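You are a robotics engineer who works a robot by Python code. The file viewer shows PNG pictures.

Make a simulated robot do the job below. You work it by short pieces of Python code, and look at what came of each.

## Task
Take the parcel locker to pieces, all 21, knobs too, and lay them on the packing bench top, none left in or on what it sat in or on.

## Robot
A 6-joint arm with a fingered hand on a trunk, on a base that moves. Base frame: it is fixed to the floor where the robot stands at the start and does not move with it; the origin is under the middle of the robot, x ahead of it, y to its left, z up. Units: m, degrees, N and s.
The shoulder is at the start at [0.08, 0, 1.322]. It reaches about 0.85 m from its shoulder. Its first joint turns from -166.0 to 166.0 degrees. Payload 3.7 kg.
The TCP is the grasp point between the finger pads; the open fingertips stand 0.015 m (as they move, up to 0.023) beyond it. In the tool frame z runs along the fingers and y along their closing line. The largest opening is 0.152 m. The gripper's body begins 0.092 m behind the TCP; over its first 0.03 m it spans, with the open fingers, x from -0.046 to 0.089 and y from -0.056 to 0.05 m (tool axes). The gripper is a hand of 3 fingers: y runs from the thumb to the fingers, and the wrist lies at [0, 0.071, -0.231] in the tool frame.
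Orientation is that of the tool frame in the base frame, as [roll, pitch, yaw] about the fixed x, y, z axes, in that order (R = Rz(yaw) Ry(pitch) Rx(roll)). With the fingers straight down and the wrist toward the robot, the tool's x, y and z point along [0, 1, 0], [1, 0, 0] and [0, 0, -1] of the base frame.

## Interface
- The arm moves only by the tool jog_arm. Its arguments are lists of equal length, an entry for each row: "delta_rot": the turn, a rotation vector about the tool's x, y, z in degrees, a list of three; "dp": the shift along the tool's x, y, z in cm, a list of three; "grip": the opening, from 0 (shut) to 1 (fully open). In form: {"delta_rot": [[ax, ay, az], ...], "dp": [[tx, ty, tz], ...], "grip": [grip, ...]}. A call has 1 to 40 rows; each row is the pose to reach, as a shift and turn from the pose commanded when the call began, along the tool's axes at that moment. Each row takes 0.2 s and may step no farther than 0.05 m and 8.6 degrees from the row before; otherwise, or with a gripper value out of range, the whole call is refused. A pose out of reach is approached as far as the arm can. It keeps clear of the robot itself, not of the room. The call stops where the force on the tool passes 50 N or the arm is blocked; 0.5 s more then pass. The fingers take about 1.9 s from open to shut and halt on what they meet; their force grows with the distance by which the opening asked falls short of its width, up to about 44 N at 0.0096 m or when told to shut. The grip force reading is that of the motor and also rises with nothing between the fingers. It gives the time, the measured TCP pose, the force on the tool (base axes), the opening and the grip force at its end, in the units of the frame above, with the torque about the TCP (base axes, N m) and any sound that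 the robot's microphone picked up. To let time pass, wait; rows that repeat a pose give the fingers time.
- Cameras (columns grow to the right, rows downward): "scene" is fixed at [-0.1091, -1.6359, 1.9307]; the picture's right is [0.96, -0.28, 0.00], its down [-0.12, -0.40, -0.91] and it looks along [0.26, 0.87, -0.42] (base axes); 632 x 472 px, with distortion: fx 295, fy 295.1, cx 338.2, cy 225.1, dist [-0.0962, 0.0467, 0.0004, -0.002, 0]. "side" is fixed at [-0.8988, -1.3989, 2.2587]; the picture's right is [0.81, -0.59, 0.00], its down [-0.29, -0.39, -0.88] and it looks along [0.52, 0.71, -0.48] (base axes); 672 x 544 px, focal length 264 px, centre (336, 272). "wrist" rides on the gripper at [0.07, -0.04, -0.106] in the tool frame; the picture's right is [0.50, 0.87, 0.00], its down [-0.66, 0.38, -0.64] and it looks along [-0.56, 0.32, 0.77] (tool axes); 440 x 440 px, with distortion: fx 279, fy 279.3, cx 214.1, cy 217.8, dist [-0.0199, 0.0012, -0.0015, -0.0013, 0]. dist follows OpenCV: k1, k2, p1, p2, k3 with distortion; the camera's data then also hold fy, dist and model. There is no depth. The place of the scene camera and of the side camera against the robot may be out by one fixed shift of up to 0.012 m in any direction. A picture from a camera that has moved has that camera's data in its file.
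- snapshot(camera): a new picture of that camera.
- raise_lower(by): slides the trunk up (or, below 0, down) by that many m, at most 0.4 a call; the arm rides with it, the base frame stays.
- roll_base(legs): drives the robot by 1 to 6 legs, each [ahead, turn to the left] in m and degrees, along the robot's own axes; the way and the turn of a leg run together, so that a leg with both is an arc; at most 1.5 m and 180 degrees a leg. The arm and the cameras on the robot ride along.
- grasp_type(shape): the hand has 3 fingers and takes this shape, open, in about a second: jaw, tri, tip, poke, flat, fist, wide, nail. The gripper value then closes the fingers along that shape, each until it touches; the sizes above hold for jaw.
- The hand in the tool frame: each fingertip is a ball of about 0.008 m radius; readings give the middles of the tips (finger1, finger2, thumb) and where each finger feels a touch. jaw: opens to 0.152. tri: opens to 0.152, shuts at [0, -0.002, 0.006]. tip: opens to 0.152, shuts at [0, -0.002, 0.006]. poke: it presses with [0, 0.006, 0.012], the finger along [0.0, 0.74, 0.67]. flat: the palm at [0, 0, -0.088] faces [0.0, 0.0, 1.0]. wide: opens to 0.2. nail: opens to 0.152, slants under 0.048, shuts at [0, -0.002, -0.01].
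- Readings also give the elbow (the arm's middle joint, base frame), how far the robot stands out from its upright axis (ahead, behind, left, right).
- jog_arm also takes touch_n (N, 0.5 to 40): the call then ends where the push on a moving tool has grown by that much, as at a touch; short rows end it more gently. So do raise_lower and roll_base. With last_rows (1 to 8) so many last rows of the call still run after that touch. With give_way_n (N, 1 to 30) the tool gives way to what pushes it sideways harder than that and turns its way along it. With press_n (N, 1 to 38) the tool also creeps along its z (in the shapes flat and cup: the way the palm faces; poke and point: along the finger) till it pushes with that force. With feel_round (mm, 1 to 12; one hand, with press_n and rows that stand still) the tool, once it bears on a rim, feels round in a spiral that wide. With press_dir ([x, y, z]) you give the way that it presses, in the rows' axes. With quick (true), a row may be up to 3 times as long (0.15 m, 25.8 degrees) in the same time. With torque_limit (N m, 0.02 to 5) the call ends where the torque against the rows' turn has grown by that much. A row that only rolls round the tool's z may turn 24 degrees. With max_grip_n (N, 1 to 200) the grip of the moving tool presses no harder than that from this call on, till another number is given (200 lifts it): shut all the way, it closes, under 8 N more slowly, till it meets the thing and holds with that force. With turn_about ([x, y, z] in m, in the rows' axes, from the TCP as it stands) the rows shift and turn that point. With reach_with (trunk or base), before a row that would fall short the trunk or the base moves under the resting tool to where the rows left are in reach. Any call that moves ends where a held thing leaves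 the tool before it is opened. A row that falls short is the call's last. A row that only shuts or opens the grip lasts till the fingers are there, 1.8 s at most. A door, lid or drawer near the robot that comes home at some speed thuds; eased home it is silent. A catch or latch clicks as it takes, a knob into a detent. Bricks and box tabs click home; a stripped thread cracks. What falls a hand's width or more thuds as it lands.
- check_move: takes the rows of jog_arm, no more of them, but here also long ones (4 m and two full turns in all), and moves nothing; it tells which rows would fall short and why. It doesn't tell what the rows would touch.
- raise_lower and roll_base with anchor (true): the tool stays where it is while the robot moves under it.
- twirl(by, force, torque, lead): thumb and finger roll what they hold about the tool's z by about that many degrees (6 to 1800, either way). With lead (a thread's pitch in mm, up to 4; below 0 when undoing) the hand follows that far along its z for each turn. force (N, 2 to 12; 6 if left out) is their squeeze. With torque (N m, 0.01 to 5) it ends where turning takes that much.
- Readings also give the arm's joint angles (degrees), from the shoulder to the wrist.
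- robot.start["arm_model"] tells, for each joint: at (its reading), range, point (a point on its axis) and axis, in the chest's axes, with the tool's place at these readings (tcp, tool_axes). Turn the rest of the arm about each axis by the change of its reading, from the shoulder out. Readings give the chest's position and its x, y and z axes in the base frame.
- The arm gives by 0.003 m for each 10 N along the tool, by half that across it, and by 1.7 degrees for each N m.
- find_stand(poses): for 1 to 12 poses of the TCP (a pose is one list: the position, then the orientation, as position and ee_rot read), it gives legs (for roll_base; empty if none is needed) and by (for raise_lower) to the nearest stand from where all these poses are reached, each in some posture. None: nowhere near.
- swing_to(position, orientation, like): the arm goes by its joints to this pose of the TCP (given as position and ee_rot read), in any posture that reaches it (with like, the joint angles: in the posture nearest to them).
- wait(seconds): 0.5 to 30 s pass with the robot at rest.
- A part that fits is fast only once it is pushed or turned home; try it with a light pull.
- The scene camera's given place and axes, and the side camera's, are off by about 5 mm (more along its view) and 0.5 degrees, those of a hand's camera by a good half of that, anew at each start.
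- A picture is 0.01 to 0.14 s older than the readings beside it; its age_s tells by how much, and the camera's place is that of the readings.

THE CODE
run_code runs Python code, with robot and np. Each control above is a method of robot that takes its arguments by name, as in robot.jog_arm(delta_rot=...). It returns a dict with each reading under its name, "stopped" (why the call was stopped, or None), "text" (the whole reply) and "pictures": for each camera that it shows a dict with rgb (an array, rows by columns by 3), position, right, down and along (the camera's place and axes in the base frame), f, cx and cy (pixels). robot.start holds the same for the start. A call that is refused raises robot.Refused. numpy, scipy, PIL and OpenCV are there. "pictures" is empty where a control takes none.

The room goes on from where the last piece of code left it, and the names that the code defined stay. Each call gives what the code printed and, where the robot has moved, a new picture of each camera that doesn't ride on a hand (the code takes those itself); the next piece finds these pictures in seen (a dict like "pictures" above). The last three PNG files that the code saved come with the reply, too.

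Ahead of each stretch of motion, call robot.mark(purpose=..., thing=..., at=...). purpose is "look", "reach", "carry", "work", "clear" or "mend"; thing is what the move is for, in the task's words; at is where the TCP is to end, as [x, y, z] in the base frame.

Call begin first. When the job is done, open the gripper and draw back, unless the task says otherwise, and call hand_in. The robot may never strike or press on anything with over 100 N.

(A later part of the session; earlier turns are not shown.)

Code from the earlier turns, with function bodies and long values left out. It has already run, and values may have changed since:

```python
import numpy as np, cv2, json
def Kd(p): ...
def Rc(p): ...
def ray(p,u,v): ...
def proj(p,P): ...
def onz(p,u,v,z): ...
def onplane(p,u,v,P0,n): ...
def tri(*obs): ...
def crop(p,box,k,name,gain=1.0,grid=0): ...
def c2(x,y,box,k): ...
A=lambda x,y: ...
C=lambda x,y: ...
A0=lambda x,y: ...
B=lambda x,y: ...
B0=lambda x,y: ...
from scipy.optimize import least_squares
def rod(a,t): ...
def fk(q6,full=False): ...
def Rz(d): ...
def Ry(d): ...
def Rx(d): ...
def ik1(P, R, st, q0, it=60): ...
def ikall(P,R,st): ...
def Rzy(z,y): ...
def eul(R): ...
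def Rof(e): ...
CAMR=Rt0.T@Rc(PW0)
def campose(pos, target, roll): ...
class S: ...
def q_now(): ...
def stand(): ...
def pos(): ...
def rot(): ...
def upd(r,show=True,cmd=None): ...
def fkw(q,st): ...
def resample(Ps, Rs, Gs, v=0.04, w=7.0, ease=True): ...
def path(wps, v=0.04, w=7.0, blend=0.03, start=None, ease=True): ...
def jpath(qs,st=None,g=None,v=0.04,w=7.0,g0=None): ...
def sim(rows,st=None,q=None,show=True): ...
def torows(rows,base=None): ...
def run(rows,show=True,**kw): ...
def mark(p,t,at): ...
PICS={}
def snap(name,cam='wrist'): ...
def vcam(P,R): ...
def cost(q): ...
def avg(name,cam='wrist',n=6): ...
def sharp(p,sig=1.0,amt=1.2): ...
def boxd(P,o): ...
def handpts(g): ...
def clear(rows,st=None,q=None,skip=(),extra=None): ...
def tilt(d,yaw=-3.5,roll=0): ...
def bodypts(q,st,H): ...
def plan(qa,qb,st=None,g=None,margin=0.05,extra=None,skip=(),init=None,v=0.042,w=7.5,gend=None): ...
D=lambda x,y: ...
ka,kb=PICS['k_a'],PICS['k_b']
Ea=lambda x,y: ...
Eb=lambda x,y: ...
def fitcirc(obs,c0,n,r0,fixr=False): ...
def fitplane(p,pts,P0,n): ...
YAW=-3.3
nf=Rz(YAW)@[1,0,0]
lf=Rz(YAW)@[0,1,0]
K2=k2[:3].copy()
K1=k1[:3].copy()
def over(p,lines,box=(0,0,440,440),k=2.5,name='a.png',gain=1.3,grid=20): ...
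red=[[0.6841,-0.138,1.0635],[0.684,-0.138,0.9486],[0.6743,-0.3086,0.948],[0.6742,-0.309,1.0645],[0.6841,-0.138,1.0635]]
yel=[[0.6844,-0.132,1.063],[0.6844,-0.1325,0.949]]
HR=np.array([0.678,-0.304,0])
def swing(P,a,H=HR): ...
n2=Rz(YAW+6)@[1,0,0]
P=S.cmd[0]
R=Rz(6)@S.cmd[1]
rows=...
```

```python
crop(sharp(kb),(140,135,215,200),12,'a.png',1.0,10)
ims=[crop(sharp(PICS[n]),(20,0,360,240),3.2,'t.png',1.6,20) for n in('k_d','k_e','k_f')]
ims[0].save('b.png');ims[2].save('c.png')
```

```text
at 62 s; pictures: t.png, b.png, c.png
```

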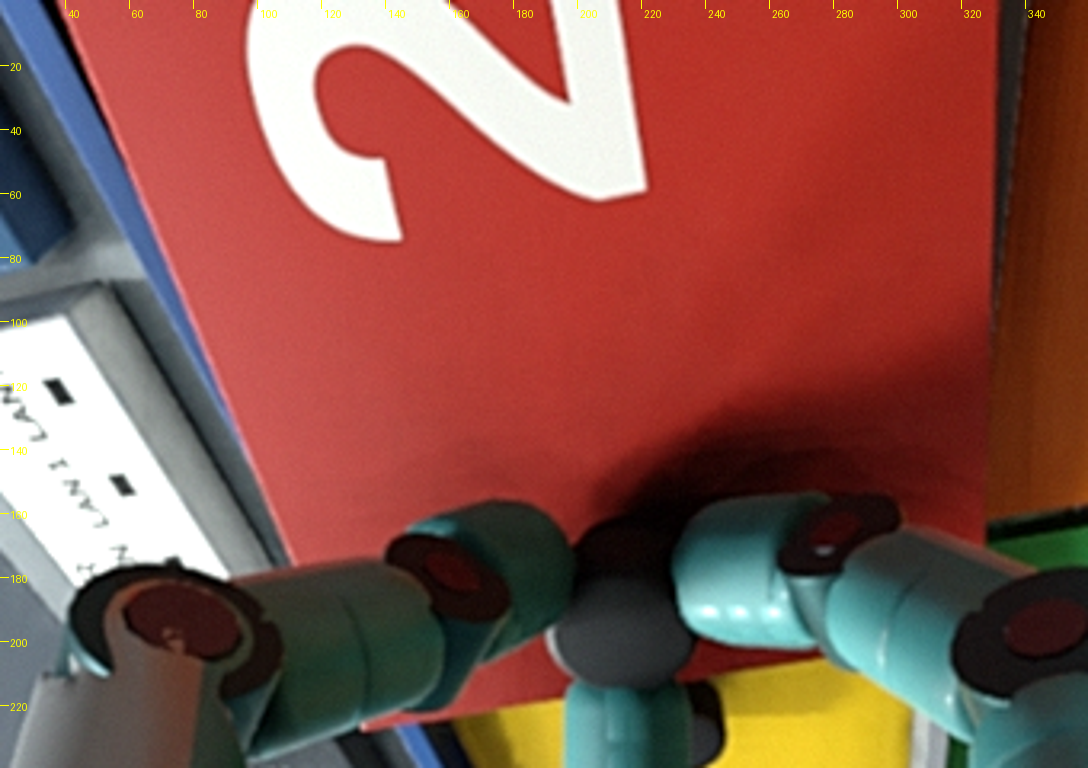

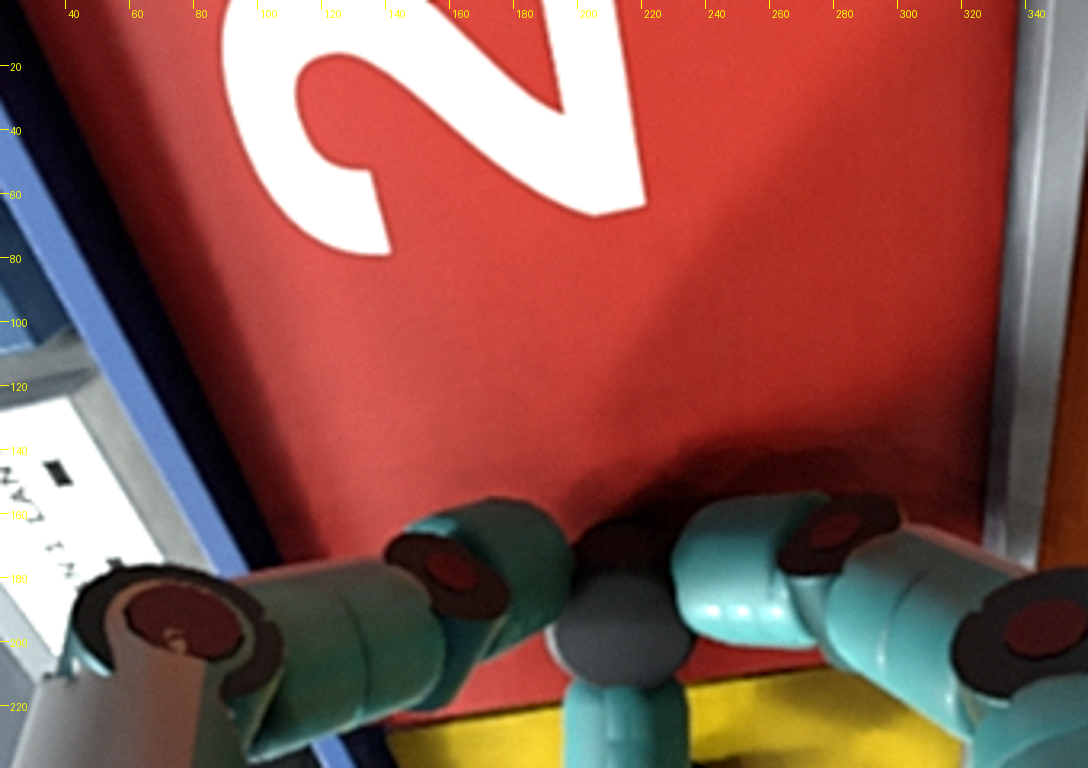

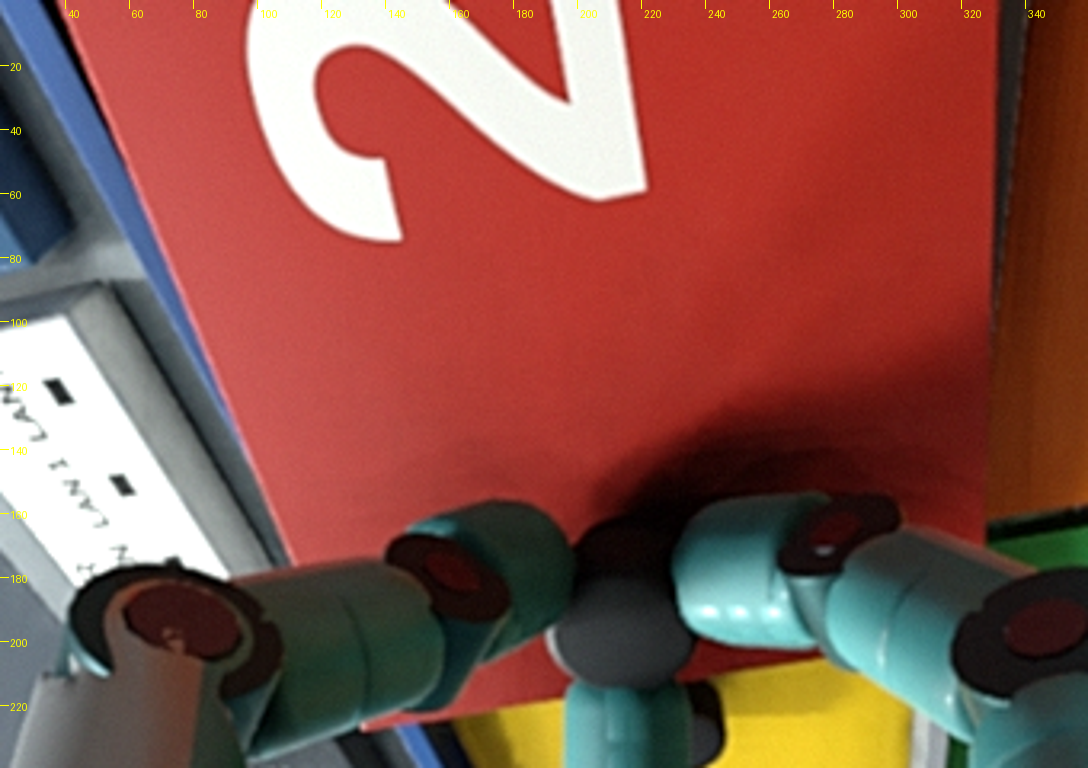

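```python
crop(sharp(kb),(140,135,215,200),12,'a.png',1.0,10)
G=lambda x,y:c2(x,y,(20,0),3.2)
kd,kf=PICS['k_d'],PICS['k_f']
gd=[G(*a) for a in[(647,205),(595,216),(565,114),(391,253),(372,171)]]
gf=[G(*a) for a in[(648,190),(598,201),(571,104),(403,240),(385,158)]]
ed={'bot':[G(1016,0),G(981,545)],'inner':[G(400,724),G(825,660)],'top':[G(20,0),G(280,565)]}
ef={'bot':[G(997,0),G(984,540)],'inner':[G(361,731),G(825,657)],'top':[G(66,0),G(296,565)]}
# door frame: origin on door face behind the knob; coordinates (l: to the left, h: up)
O=K2+0.0185*nf
def lh(X): return np.array([(X-O)@lf,(X-O)[2]])
g0=np.array([lh(onplane(kd,*a,swing(O,1.9),Rz(1.9)@nf)@np.eye(3)) for a in gd])
print(lh(np.array(red[0])),lh(np.array(red[1])),g0)
def dp(x,L): R=Rz(YAW+x[3])@Ry(x[4])@Rx(x[5]);return x[:3]+np.c_[np.zeros(len(L)),L]@R.T
def res(x):
    g=x[12:].reshape(5,2);out=[]
    for p,xx,go,eo in((kd,x[:6],gd,ed),(kf,x[6:12],gf,ef)):
        out+=list((proj(p,dp(xx,g))-go).ravel())
        for k,L in(('bot',[[0.027,-0.0587],[-0.06,-0.0587]]),('inner',[[0.027,-0.05],[0.027,0.05]]),('top',[[0.027,0.0573],[-0.06,0.0573]])):
            U=proj(p,dp(xx,np.array(L)));t=U[1]-U[0];n=np.array([-t[1],t[0]])/np.linalg.norm(t);out+=[(np.array(q)-U[0])@n for q in eo[k]]
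    return np.array(out)
r_=least_squares(res,np.r_[swing(O,2),2,0,0,swing(O,12),12,0,0,g0.ravel()],x_scale='jac');print(r_.x[:6],r_.x[6:12],np.abs(r_.fun).max())
for p,xx in((kd,r_.x[:6]),(kf,r_.x[6:12])):
    Rt=Rc(p)@CAMR.T;Pt=p['position']-Rt@np.array([0.0695,-0.0407,-0.1066]);R=Rz(YAW+xx[3])@Ry(xx[4])
    print('door hole in tool',Rt.T@(xx[:3]-Pt),'seated face in tool',Rt.T@(xx[:3]-0.0185*R[:,0]-Pt),proj(p,xx[:3]-0.0185*R[:,0]))
```

```text
[0.0279 0.0562] [ 0.0279 -0.0587] [[-0.051  -0.0126]
 [-0.0509 -0.0057]
 [-0.0627 -0.0044]
 [-0.0516  0.0222]
 [-0.0613  0.0213]]
[ 0.6794 -0.165   1.0067  2.5049 -0.967   0.4655] [ 0.653  -0.1672  1.0052 13.9822 -0.7829 -0.0526] 0.31815286995689707
door hole in tool [ 0.0023 -0.0008  0.0231] seated face in tool [ 0.0032 -0.001   0.0046] [[216.3546 192.5977]]
door hole in tool [ 0.0035 -0.0006  0.0251] seated face in tool [ 0.0057 -0.002   0.0068] [[217.0864 185.4379]]
at 62 s; pictures: a.png
```

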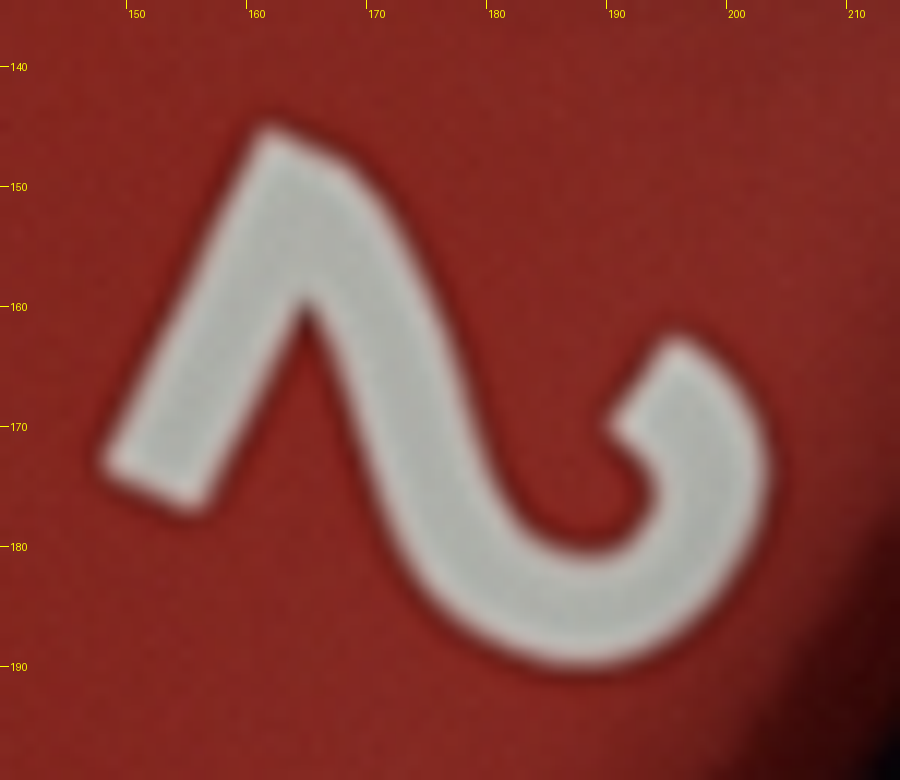

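```python
Hh=np.array([0.653,-0.1672,1.006]);P,R=S.cmd
def about(P,R,C,M): return C+M@(P-C),M@R
rows=[]
for a in(3,6,9.5):rows.append((*about(P,R,Hh,Rz(a)),0))
P1,R1=rows[-1][:2];n2=R1[:,2];print(P1,n2)
for d,t in((0.001,6),(0.003,12),(0.005,18),(0.008,24),(0.012,30)):rows.append((P1-d*n2,R1@Rz(t),0))
mark('work','knob of door 2',rows[-1][0])
sim(rows);run(rows)
over(avg('k_g',n=2),[red,swing(red,14),yel,K1],gain=1.5)
```

```text
[ 0.6273 -0.17    1.006 ] [ 0.9783  0.2072 -0.0053]
rows 8 maxerr 0.0001 maxstep [ 3.  1.  2. 12.  3. 11.] margin [160.  60.  46.   2.  77. 144.] end [  -2.   -6.  101. -109.  -25.   -0.]
t 63.8 P [0.6147, -0.1718, 1.0067] rpy [-91.2, 70.6, -79.1] F [0.2, -0.8, 0.2] M [0.04, -0.03, -0.03] w 0.0222 ff 8.5 q [  -1.1   -5.4  100.4 -108.2  -24.6   -0.7] cz 1.3396
   > touch: [[0.0097, 0.0047, 0.0055], [-0.0083, 0.0042, 0.0047], [0.0005, -0.0123, 0.0064]]
   > joints allow a turn about the tool's z of: [300.0, -30.0]
at 64 s; pictures: scene, side, a.png
```

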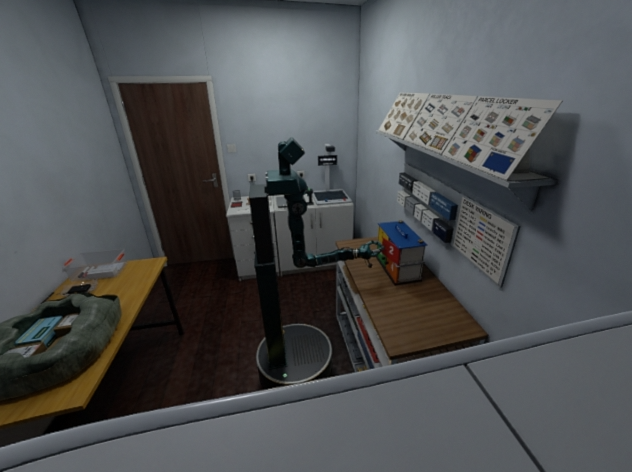

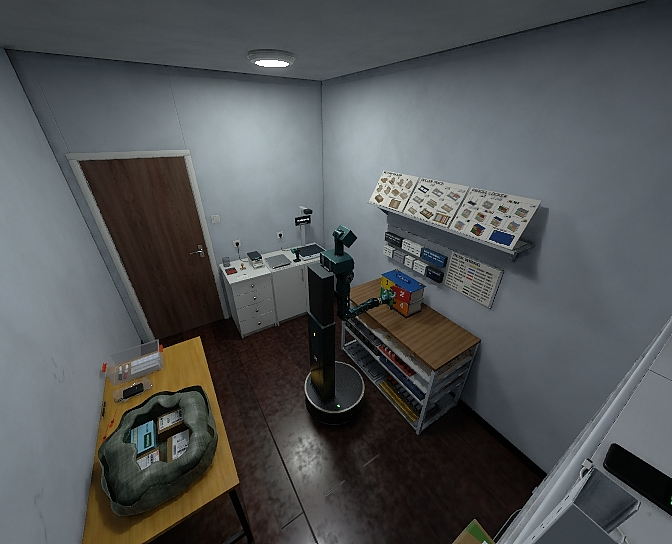

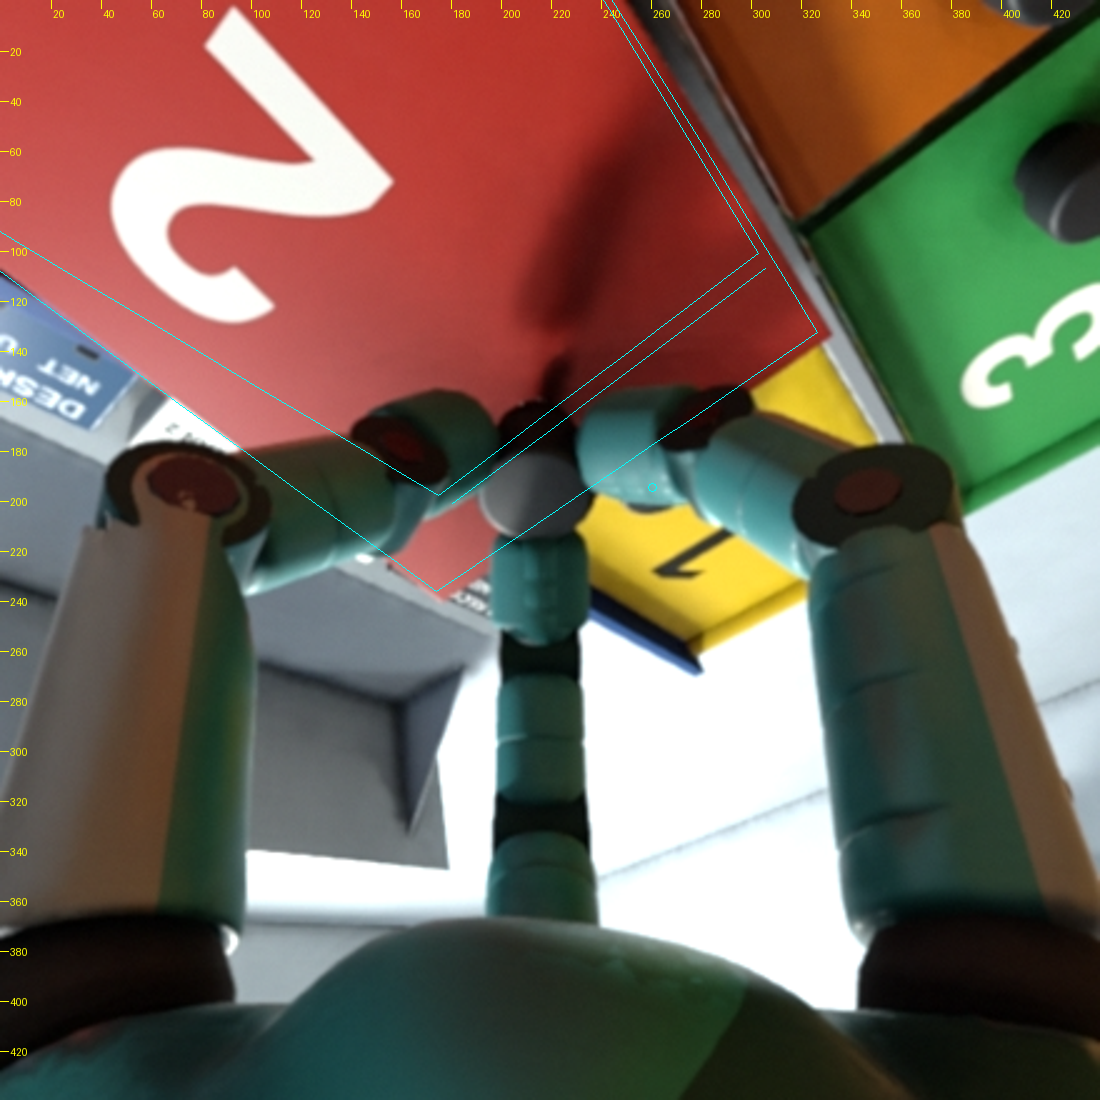

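```python
crop(sharp(PICS['k_g']),(170,115,270,220),9,'a.png',2.5,10)
print(proj(PICS['k_g'],[swing(O,15.5),swing(O,15.5)+0.006*Rz(15.5)@nf]))
```

```text
[[208.2209 164.9444]
 [208.3536 159.7476]]
at 64 s; pictures: a.png
```

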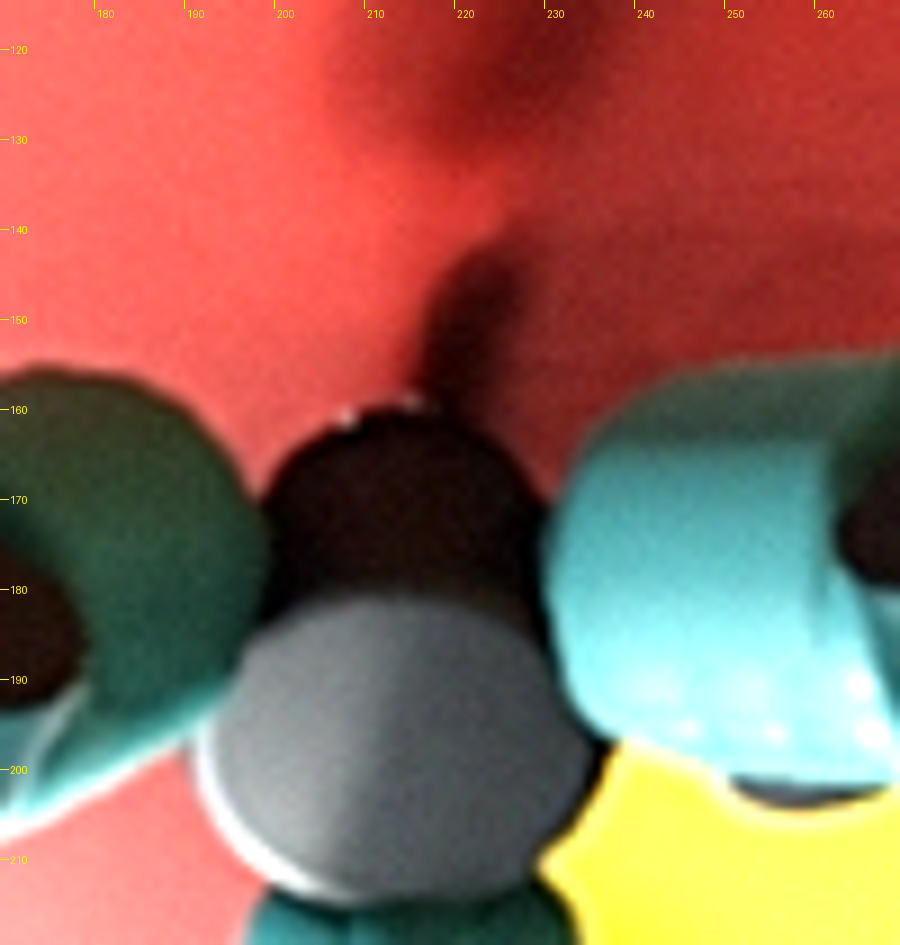

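```python
P,R=S.cmd;n2=Rz(YAW+16)@[1,0,0]
rows=[(P-d*n2,R@Rz(t),0) for d,t in((0.003,5),(0.007,10),(0.014,15),(0.024,20))]
mark('work','knob of door 2',rows[-1][0])
sim(rows);run(rows)
over(avg('k_h',n=2),[red,swing(red,15.5),yel,K1],gain=1.5)
```

```text
rows 4 maxerr 0.0000 maxstep [ 1.  2.  3. 10.  1.  6.] margin [162.  56.  37.  66.  80. 149.] end [ -1. -10. 110. -69. -27. -23.]
t 65.5 P [0.5914, -0.1778, 1.0066] rpy [119.8, 89.3, 131.8] F [1.2, -2.3, 0.2] M [-0.03, -0.01, -0.07] w 0.0222 ff 12.3 q [ -0.3  -9.5 109.5 -68.  -26.9 -23.8] cz 1.3396
   > touch: [[0.0102, 0.0047, 0.0049], [-0.0082, 0.0039, 0.0058], [0.0005, -0.0136, 0.0057]]
   > joints allow a turn about the tool's z of: [280.0, -40.0]
at 66 s; pictures: scene, side, a.png
```

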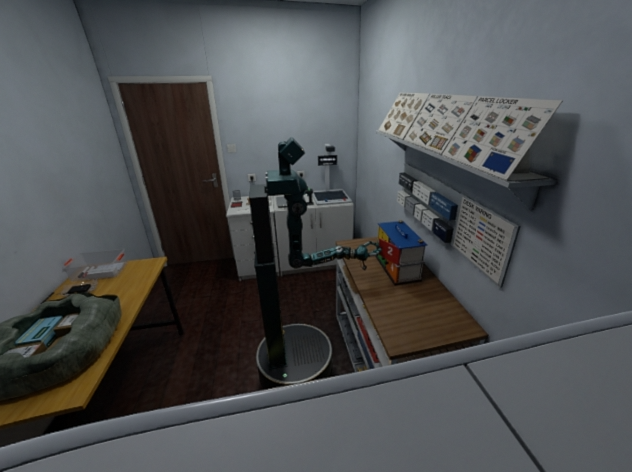

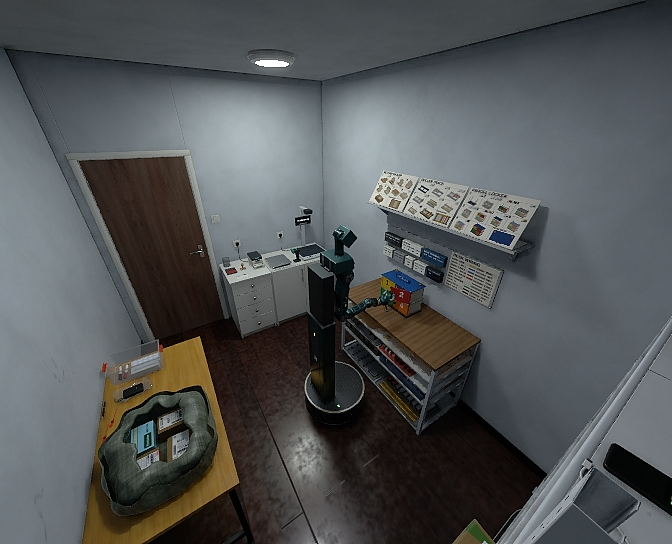

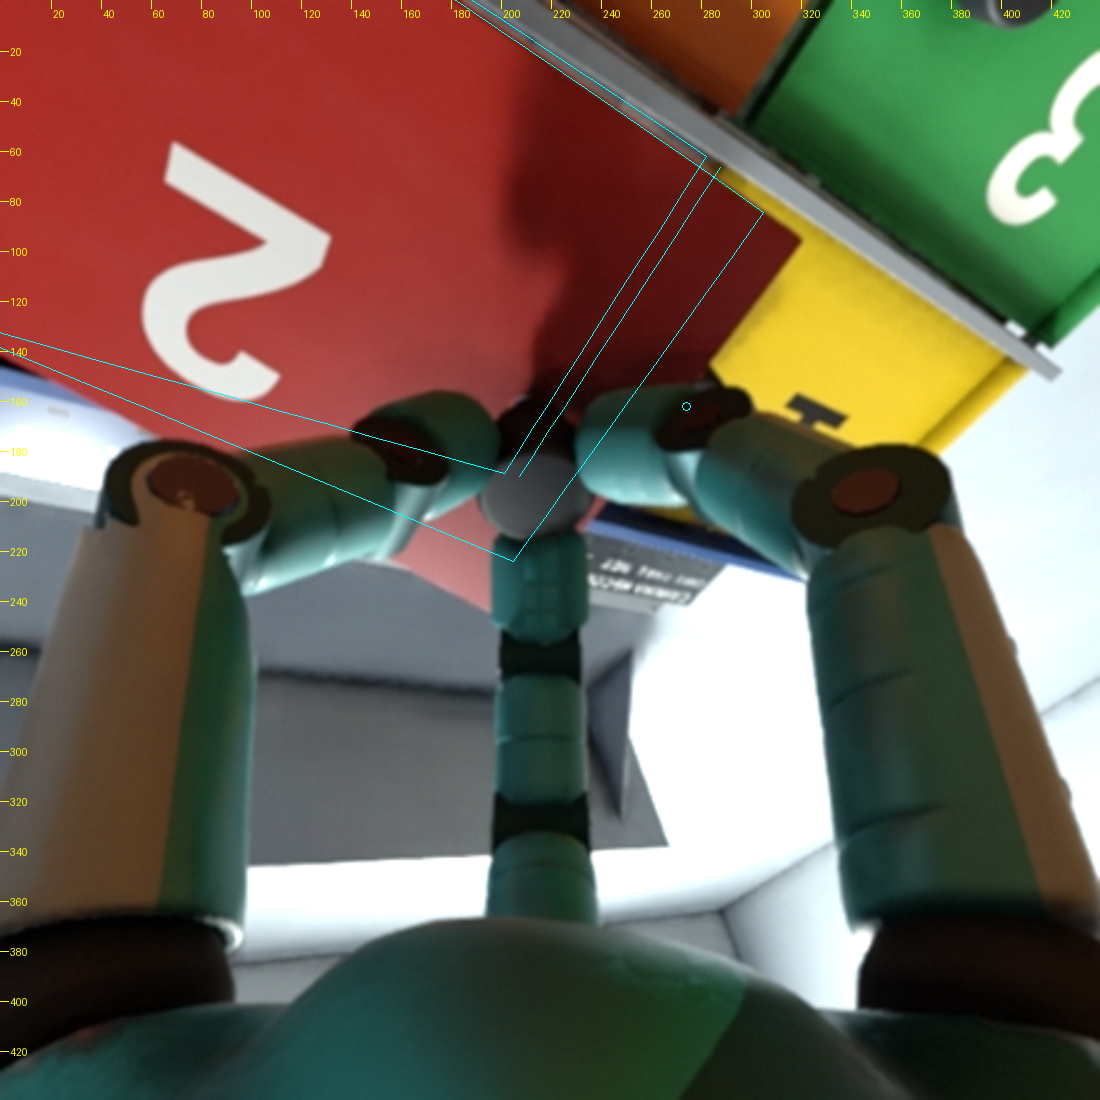

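```python
GL=r_.x[12:].reshape(5,2)
def tool_of(p):
    Rt=Rc(p)@CAMR.T;return p['position']-Rt@np.array([0.0695,-0.0407,-0.1066]),Rt
def fitdoor(p,g,cs,a0):
    L=np.vstack([GL]+[c[0] for c in cs]);U=np.array(g+[c[1] for c in cs])
    r=least_squares(lambda x:(proj(p,dp(x,L))-U).ravel(),np.r_[swing(O,a0),a0,0,0],x_scale='jac');x=r.x
    Pt,Rt=tool_of(p);R=Rz(YAW+x[3])@Ry(x[4])
    print('door',x,'err',np.abs(r.fun).max(),'hole in tool',Rt.T@(x[:3]-Pt),'world off',x[:3]-Pt,'tool z',Rt[:,2],'hand yaw',np.degrees(np.arctan2(Rt[1,2],Rt[0,2]))-YAW,proj(p,x[:3]));return x
xg=fitdoor(PICS['k_g'],[D(*a) for a in[(394,181),(370,207),(315,160),(275,306),(234,266)]],[([0.027,-0.0587],D(831,334)),([0.027,0.0573],D(442,600))],15)
xh=fitdoor(PICS['k_h'],[D(*a) for a in[(331,237),(321,266),(268,242),(280,375),(242,351)]],[([0.027,-0.0587],D(802,240))],23)
crop(sharp(PICS['k_h']),(170,115,270,220),9,'a.png',3,10)
crop(sharp(avg('t','scene',4)),(360,225,410,275),18,'b.png',2,10)
```

```text
door [ 0.6465 -0.1677  1.0053 15.4261 -0.3822 -0.1719] err 0.679568045772811 hole in tool [ 0.0029 -0.0028  0.0315] world off [ 0.0316  0.003  -0.0019] tool z [ 0.9779  0.209  -0.0046] hand yaw 15.366118915704305 [[212.8345 163.9363]]
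door [ 0.6218 -0.1751  1.0057 27.9355 -0.5196 -0.4697] err 0.5029095083723689 hole in tool [ 0.0013 -0.005   0.0305] world off [ 0.0309  0.0014 -0.0014] tool z [ 0.9784  0.2065 -0.003 ] hand yaw 15.219894839078599 [[208.0709 165.264 ]]
at 66 s; pictures: a.png, b.png
```

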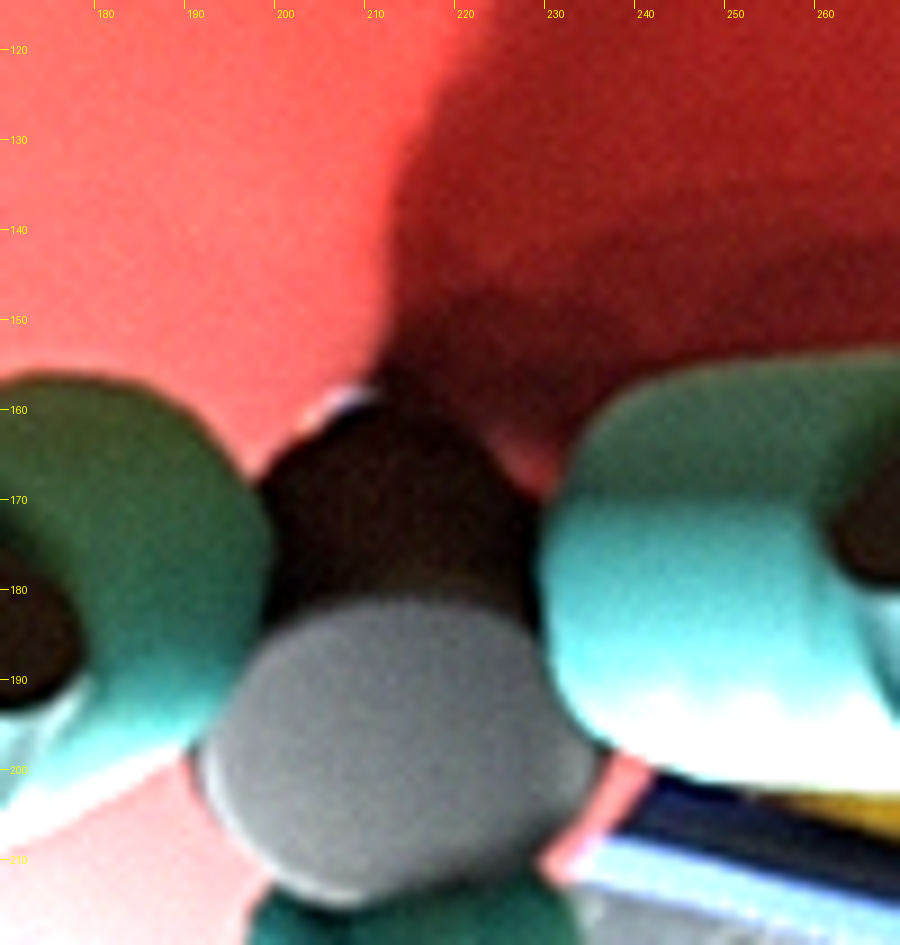

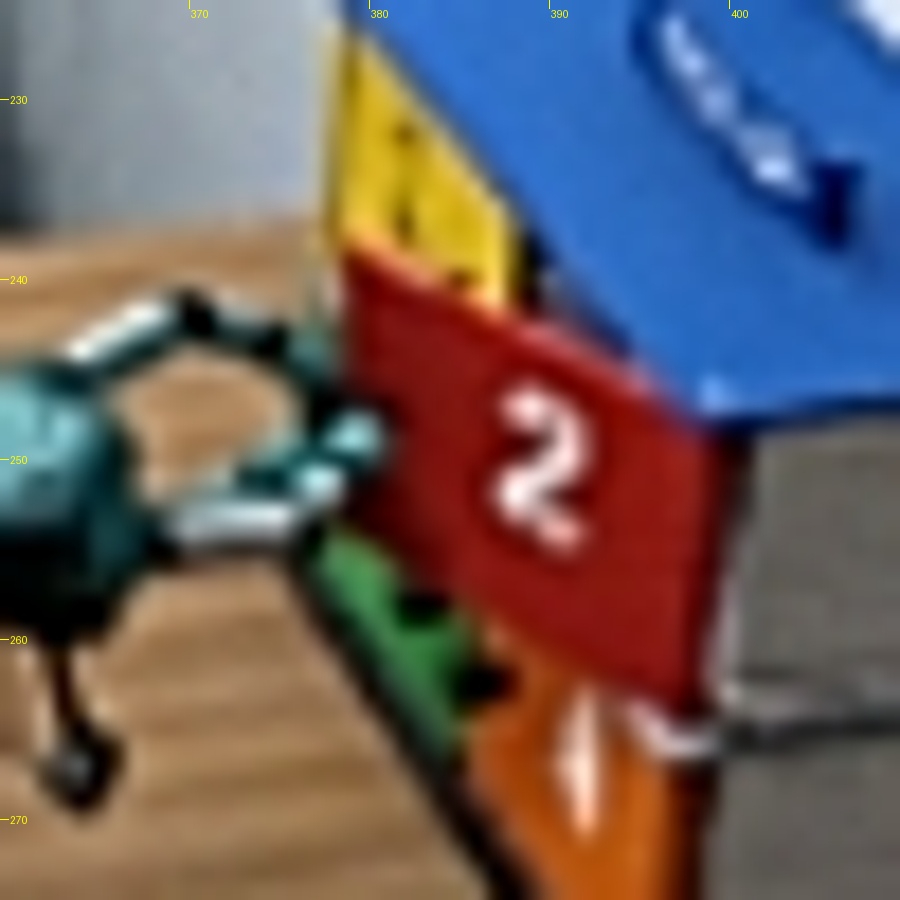

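```python
P,R=S.cmd;Hh=xh[:3]
R1=Rz(15)@R;n2=Rz(YAW+29)@[1,0,0];l2=Rz(YAW+29)@[0,1,0]
P1=Hh-0.001*l2-R1@np.array([0.003,-0.0015,0.0305]);print(P,P1)
rows=path([(P1,R1,0)],v=0.004,w=5,ease=False)
for d,t in((0.002,-6),(0.004,-12),(0.007,-18),(0.011,-24),(0.017,-30)):rows.append((P1-d*n2-d*0.04*l2,R1@Rz(t),0))
mark('work','knob of door 2',rows[-1][0])
sim(rows);print(robot.check_move(**torows(rows))['text'])
```

```text
[ 0.5921 -0.1778  1.0061] [ 0.5944 -0.1885  1.0089]
rows 9 maxerr 0.3057 maxstep [ 5.  2.  5. 35.  9. 35.] margin [133.  56.  37.  36.  63.   0.] end [  31.   -3.   92.  128.  -31. -172.]
would fall short: row 7, 8, 9 (row 7: joint 6 at its end (1 is at the shoulder); short by 0.004 m and 6.0 degrees; another posture of the arm reaches the last pose; with reach_with the robot looks for a place from which the rows are in reach)
fingertips at the last pose, as now bent (base frame): [[0.583, -0.194, 0.993], [0.577, -0.181, 1.018], [0.591, -0.208, 1.018]]
at 66 s; pictures: scene, side
```

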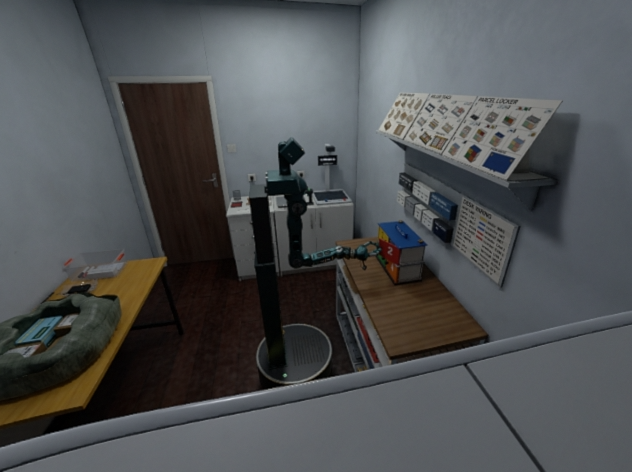

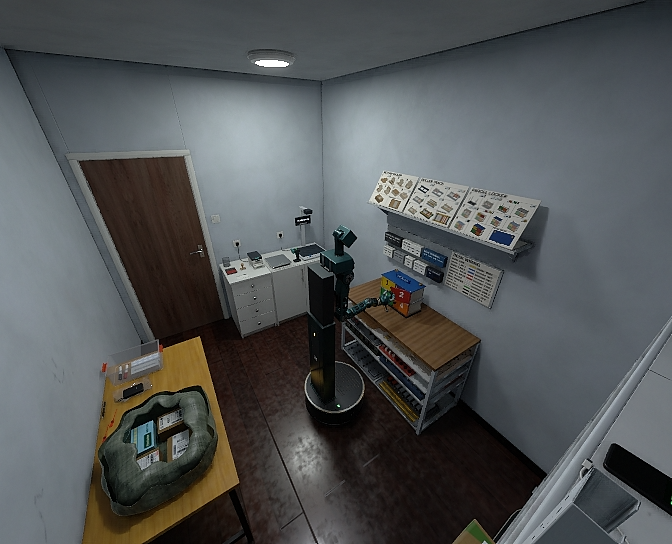

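```python
P1[2]=1.0068
rows=path([(P1,R1@Rz(12),0)],v=0.004,w=5,ease=False)
for d,t in((0.002,18),(0.004,24),(0.007,30),(0.011,36),(0.017,42)):rows.append((P1-d*n2-d*0.04*l2,R1@Rz(t),0))
Q,e=sim(rows);ck=robot.check_move(**torows(rows))['text'];print(ck)
if ck.startswith('every'):
    run(rows)
    over(avg('k_i',n=2),[red,swing(red,28,np.array([0.682,-0.298,0])),yel,K1],gain=1.5)
```

```text
rows 9 maxerr 0.0001 maxstep [ 4.  1.  2. 26.  6. 23.] margin [143.  56.  31. 112.  64.  73.] end [ 21.  -6. 116.  24. -51. -80.]
every row is in reach
fingertips at the last pose, as now bent (base frame): [[0.576, -0.18, 1.002], [0.585, -0.197, 1.023], [0.589, -0.206, 0.995]]
t 67.8 P [0.5786, -0.196, 1.0078] rpy [90.8, 47.2, 117.9] F [1.2, -1.6, 0.0] M [-0.03, 0.07, -0.03] w 0.0233 ff 8.5 q [ 21.1  -4.4 115.3  23.2 -50.9 -79.4] cz 1.3396
   > touch: [[0.0103, 0.0046, 0.0047], [-0.0084, 0.0047, 0.0054], [-0.0004, -0.0118, 0.0059]]
   > joints allow a turn about the tool's z of: [290.0, -40.0]
at 68 s; pictures: scene, side, a.png
```

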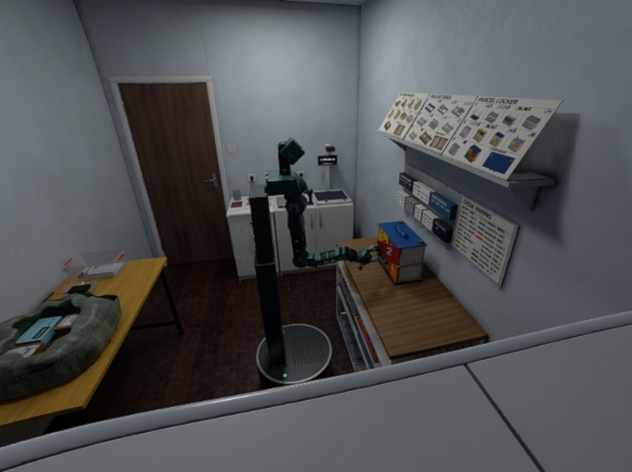

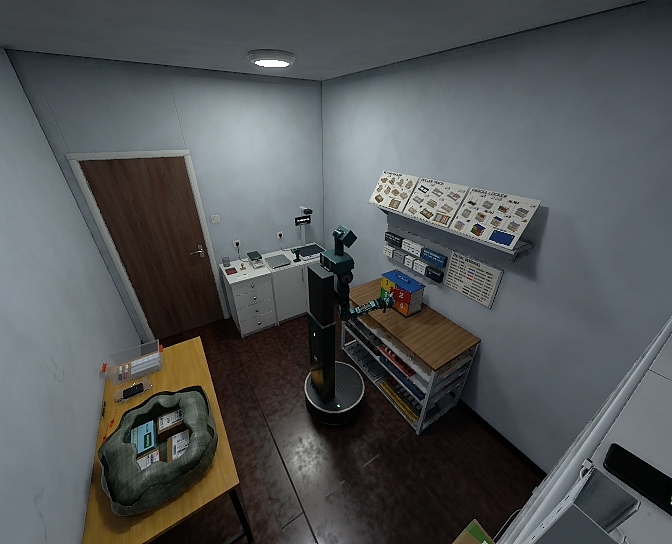

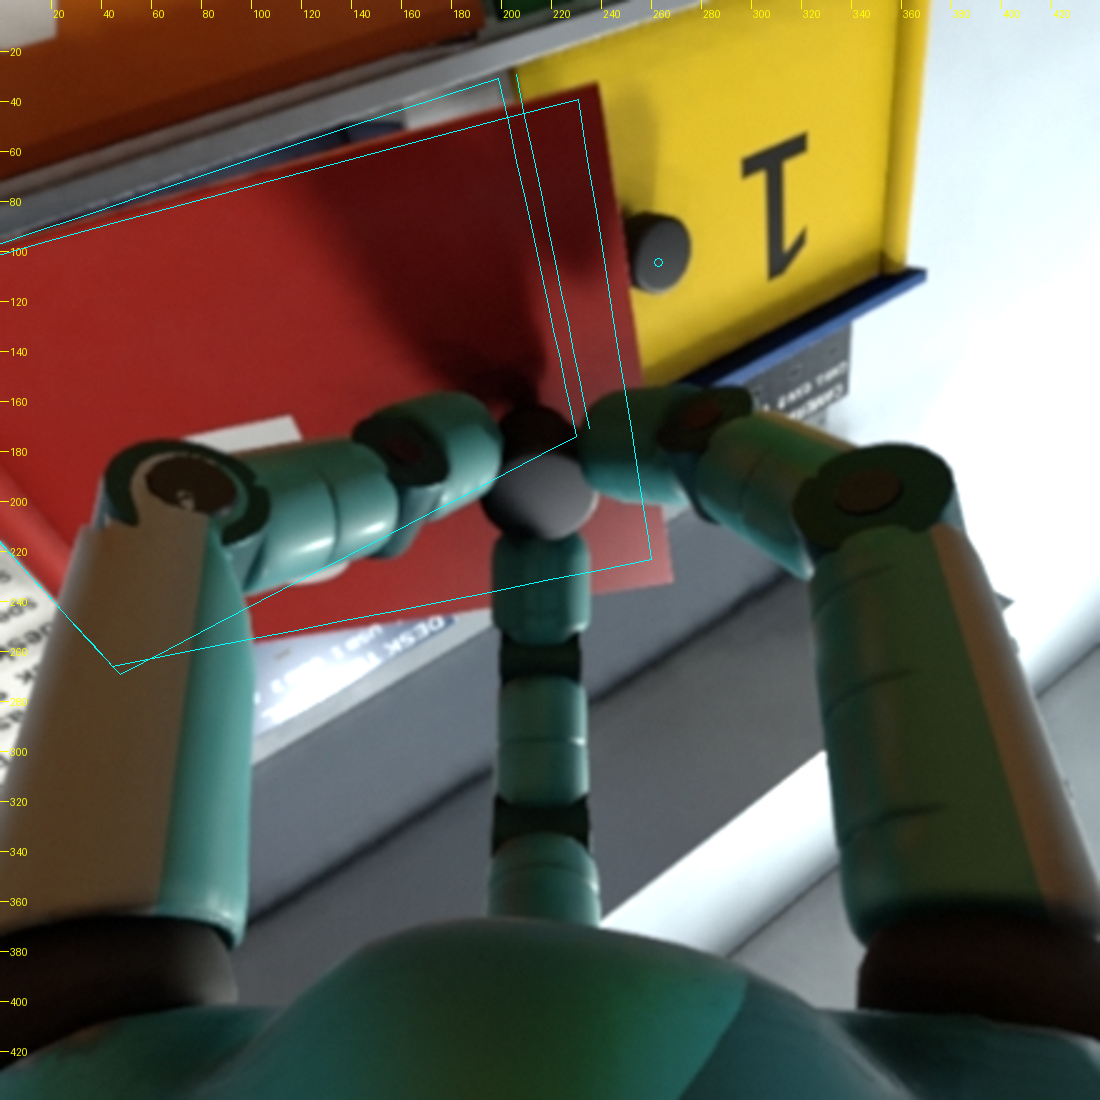

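```python
def fitdoor2(p,pts,lines,a0):
    L=np.array([c[0] for c in pts]);U=np.array([c[1] for c in pts])
    def f(x):
        out=list((proj(p,dp(x,L))-U).ravel())
        for LL,q in lines:
            V=proj(p,dp(x,np.array(LL)));t=V[1]-V[0];n=np.array([-t[1],t[0]])/np.linalg.norm(t);out.append((np.array(q)-V[0])@n)
        return np.r_[out,x[4:]*0.5]
    r=least_squares(f,np.r_[swing(O,a0),a0,0,0],x_scale='jac');x=r.x
    Pt,Rt=tool_of(p)
    print('door',x,'err',np.abs(r.fun).max(),'hole in tool',Rt.T@(x[:3]-Pt),'hand yaw',np.degrees(np.arctan2(Rt[1,2],Rt[0,2]))-YAW,proj(p,x[:3]));return x
xi=fitdoor2(PICS['k_i'],[([0.027,-0.0587],D(597,83)),([0.027,0.0573],D(673,581)),(GL[0],D(292,416))],[([[0.027,0.0573],[-0.08,0.0573]],D(260,640)),([[0.027,-0.0587],[-0.08,-0.0587]],D(200,190))],35)
upd(robot.wait(seconds=1.0))
crop(sharp(PICS['k_i']),(170,115,270,220),9,'a.png',3,10)
print(rot())
```

```text
door [ 0.608  -0.1822  1.004  32.3956  0.8858 -0.4966] err 0.46790467876629943 hole in tool [ 0.0005 -0.0038  0.0316] hand yaw 30.33590332497137 [[209.2108 166.3542]]
t 68.8 P [0.5788, -0.1959, 1.0078] rpy [90.7, 47.5, 117.7] F [0.4, -1.4, -1.6] M [0.03, 0.03, -0.06] w 0.0225 ff 8.0 q [ 21.1  -4.4 115.3  23.2 -50.9 -79.5] cz 1.3396
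   > mean force: [0.76, -1.12, -0.18]
   > touch: [[0.0104, 0.005, 0.0052], [-0.0098, 0.0062, 0.0058], [-0.0007, -0.0119, 0.0062]]
[[-0.314  -0.3319  0.8895]
 [ 0.5982  0.6584  0.4568]
 [-0.7373  0.6755 -0.0083]]
at 69 s; pictures: scene, side, a.png
```

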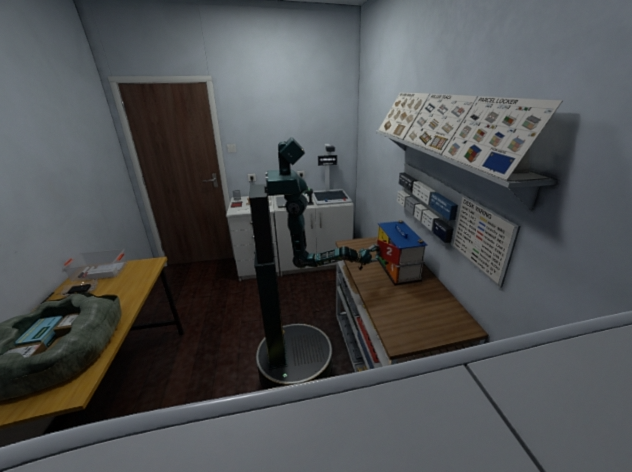

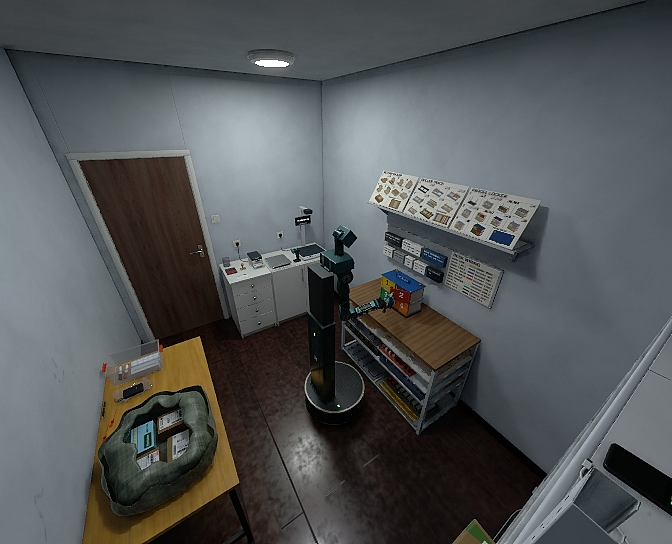

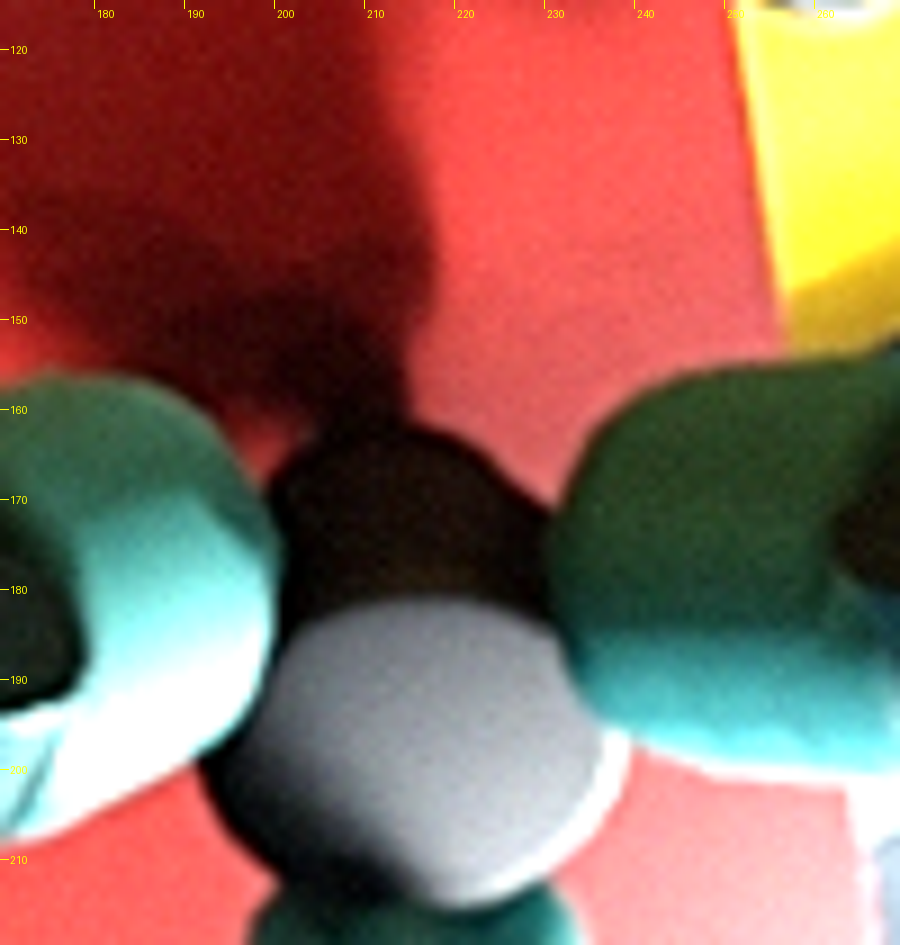

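```python
P,R=S.cmd;n2=Rz(YAW+34)@[1,0,0];l2=Rz(YAW+34)@[0,1,0]
P1=P-0.004*l2+[0,0,-0.0005]
rows=[(P-0.002*l2,R,0)]+[(P1,R,0)]*4
run(rows)
p=avg('k_j',n=2);over(p,[swing(red,34,np.array([0.681,-0.298,0]))],gain=1.5);crop(sharp(p),(170,115,270,220),9,'b.png',3,10)
```

```text
t 70.3 P [0.5796, -0.1982, 1.007] rpy [90.7, 47.5, 117.8] F [-1.1, -0.6, -0.6] M [-0.01, -0.02, -0.02] w 0.0221 ff 7.9 q [ 21.6  -4.  114.5  24.  -50.9 -80.4] cz 1.3405
   > mean force: [-0.24, 0.44, -0.14]
   > touch: [[0.01, 0.0053, 0.0064], [-0.0095, 0.005, 0.0047], [0.0001, -0.0117, 0.005]]
   > joints allow a turn about the tool's z of: [290.0, -40.0]
at 70 s; pictures: scene, side, a.png, b.png
```

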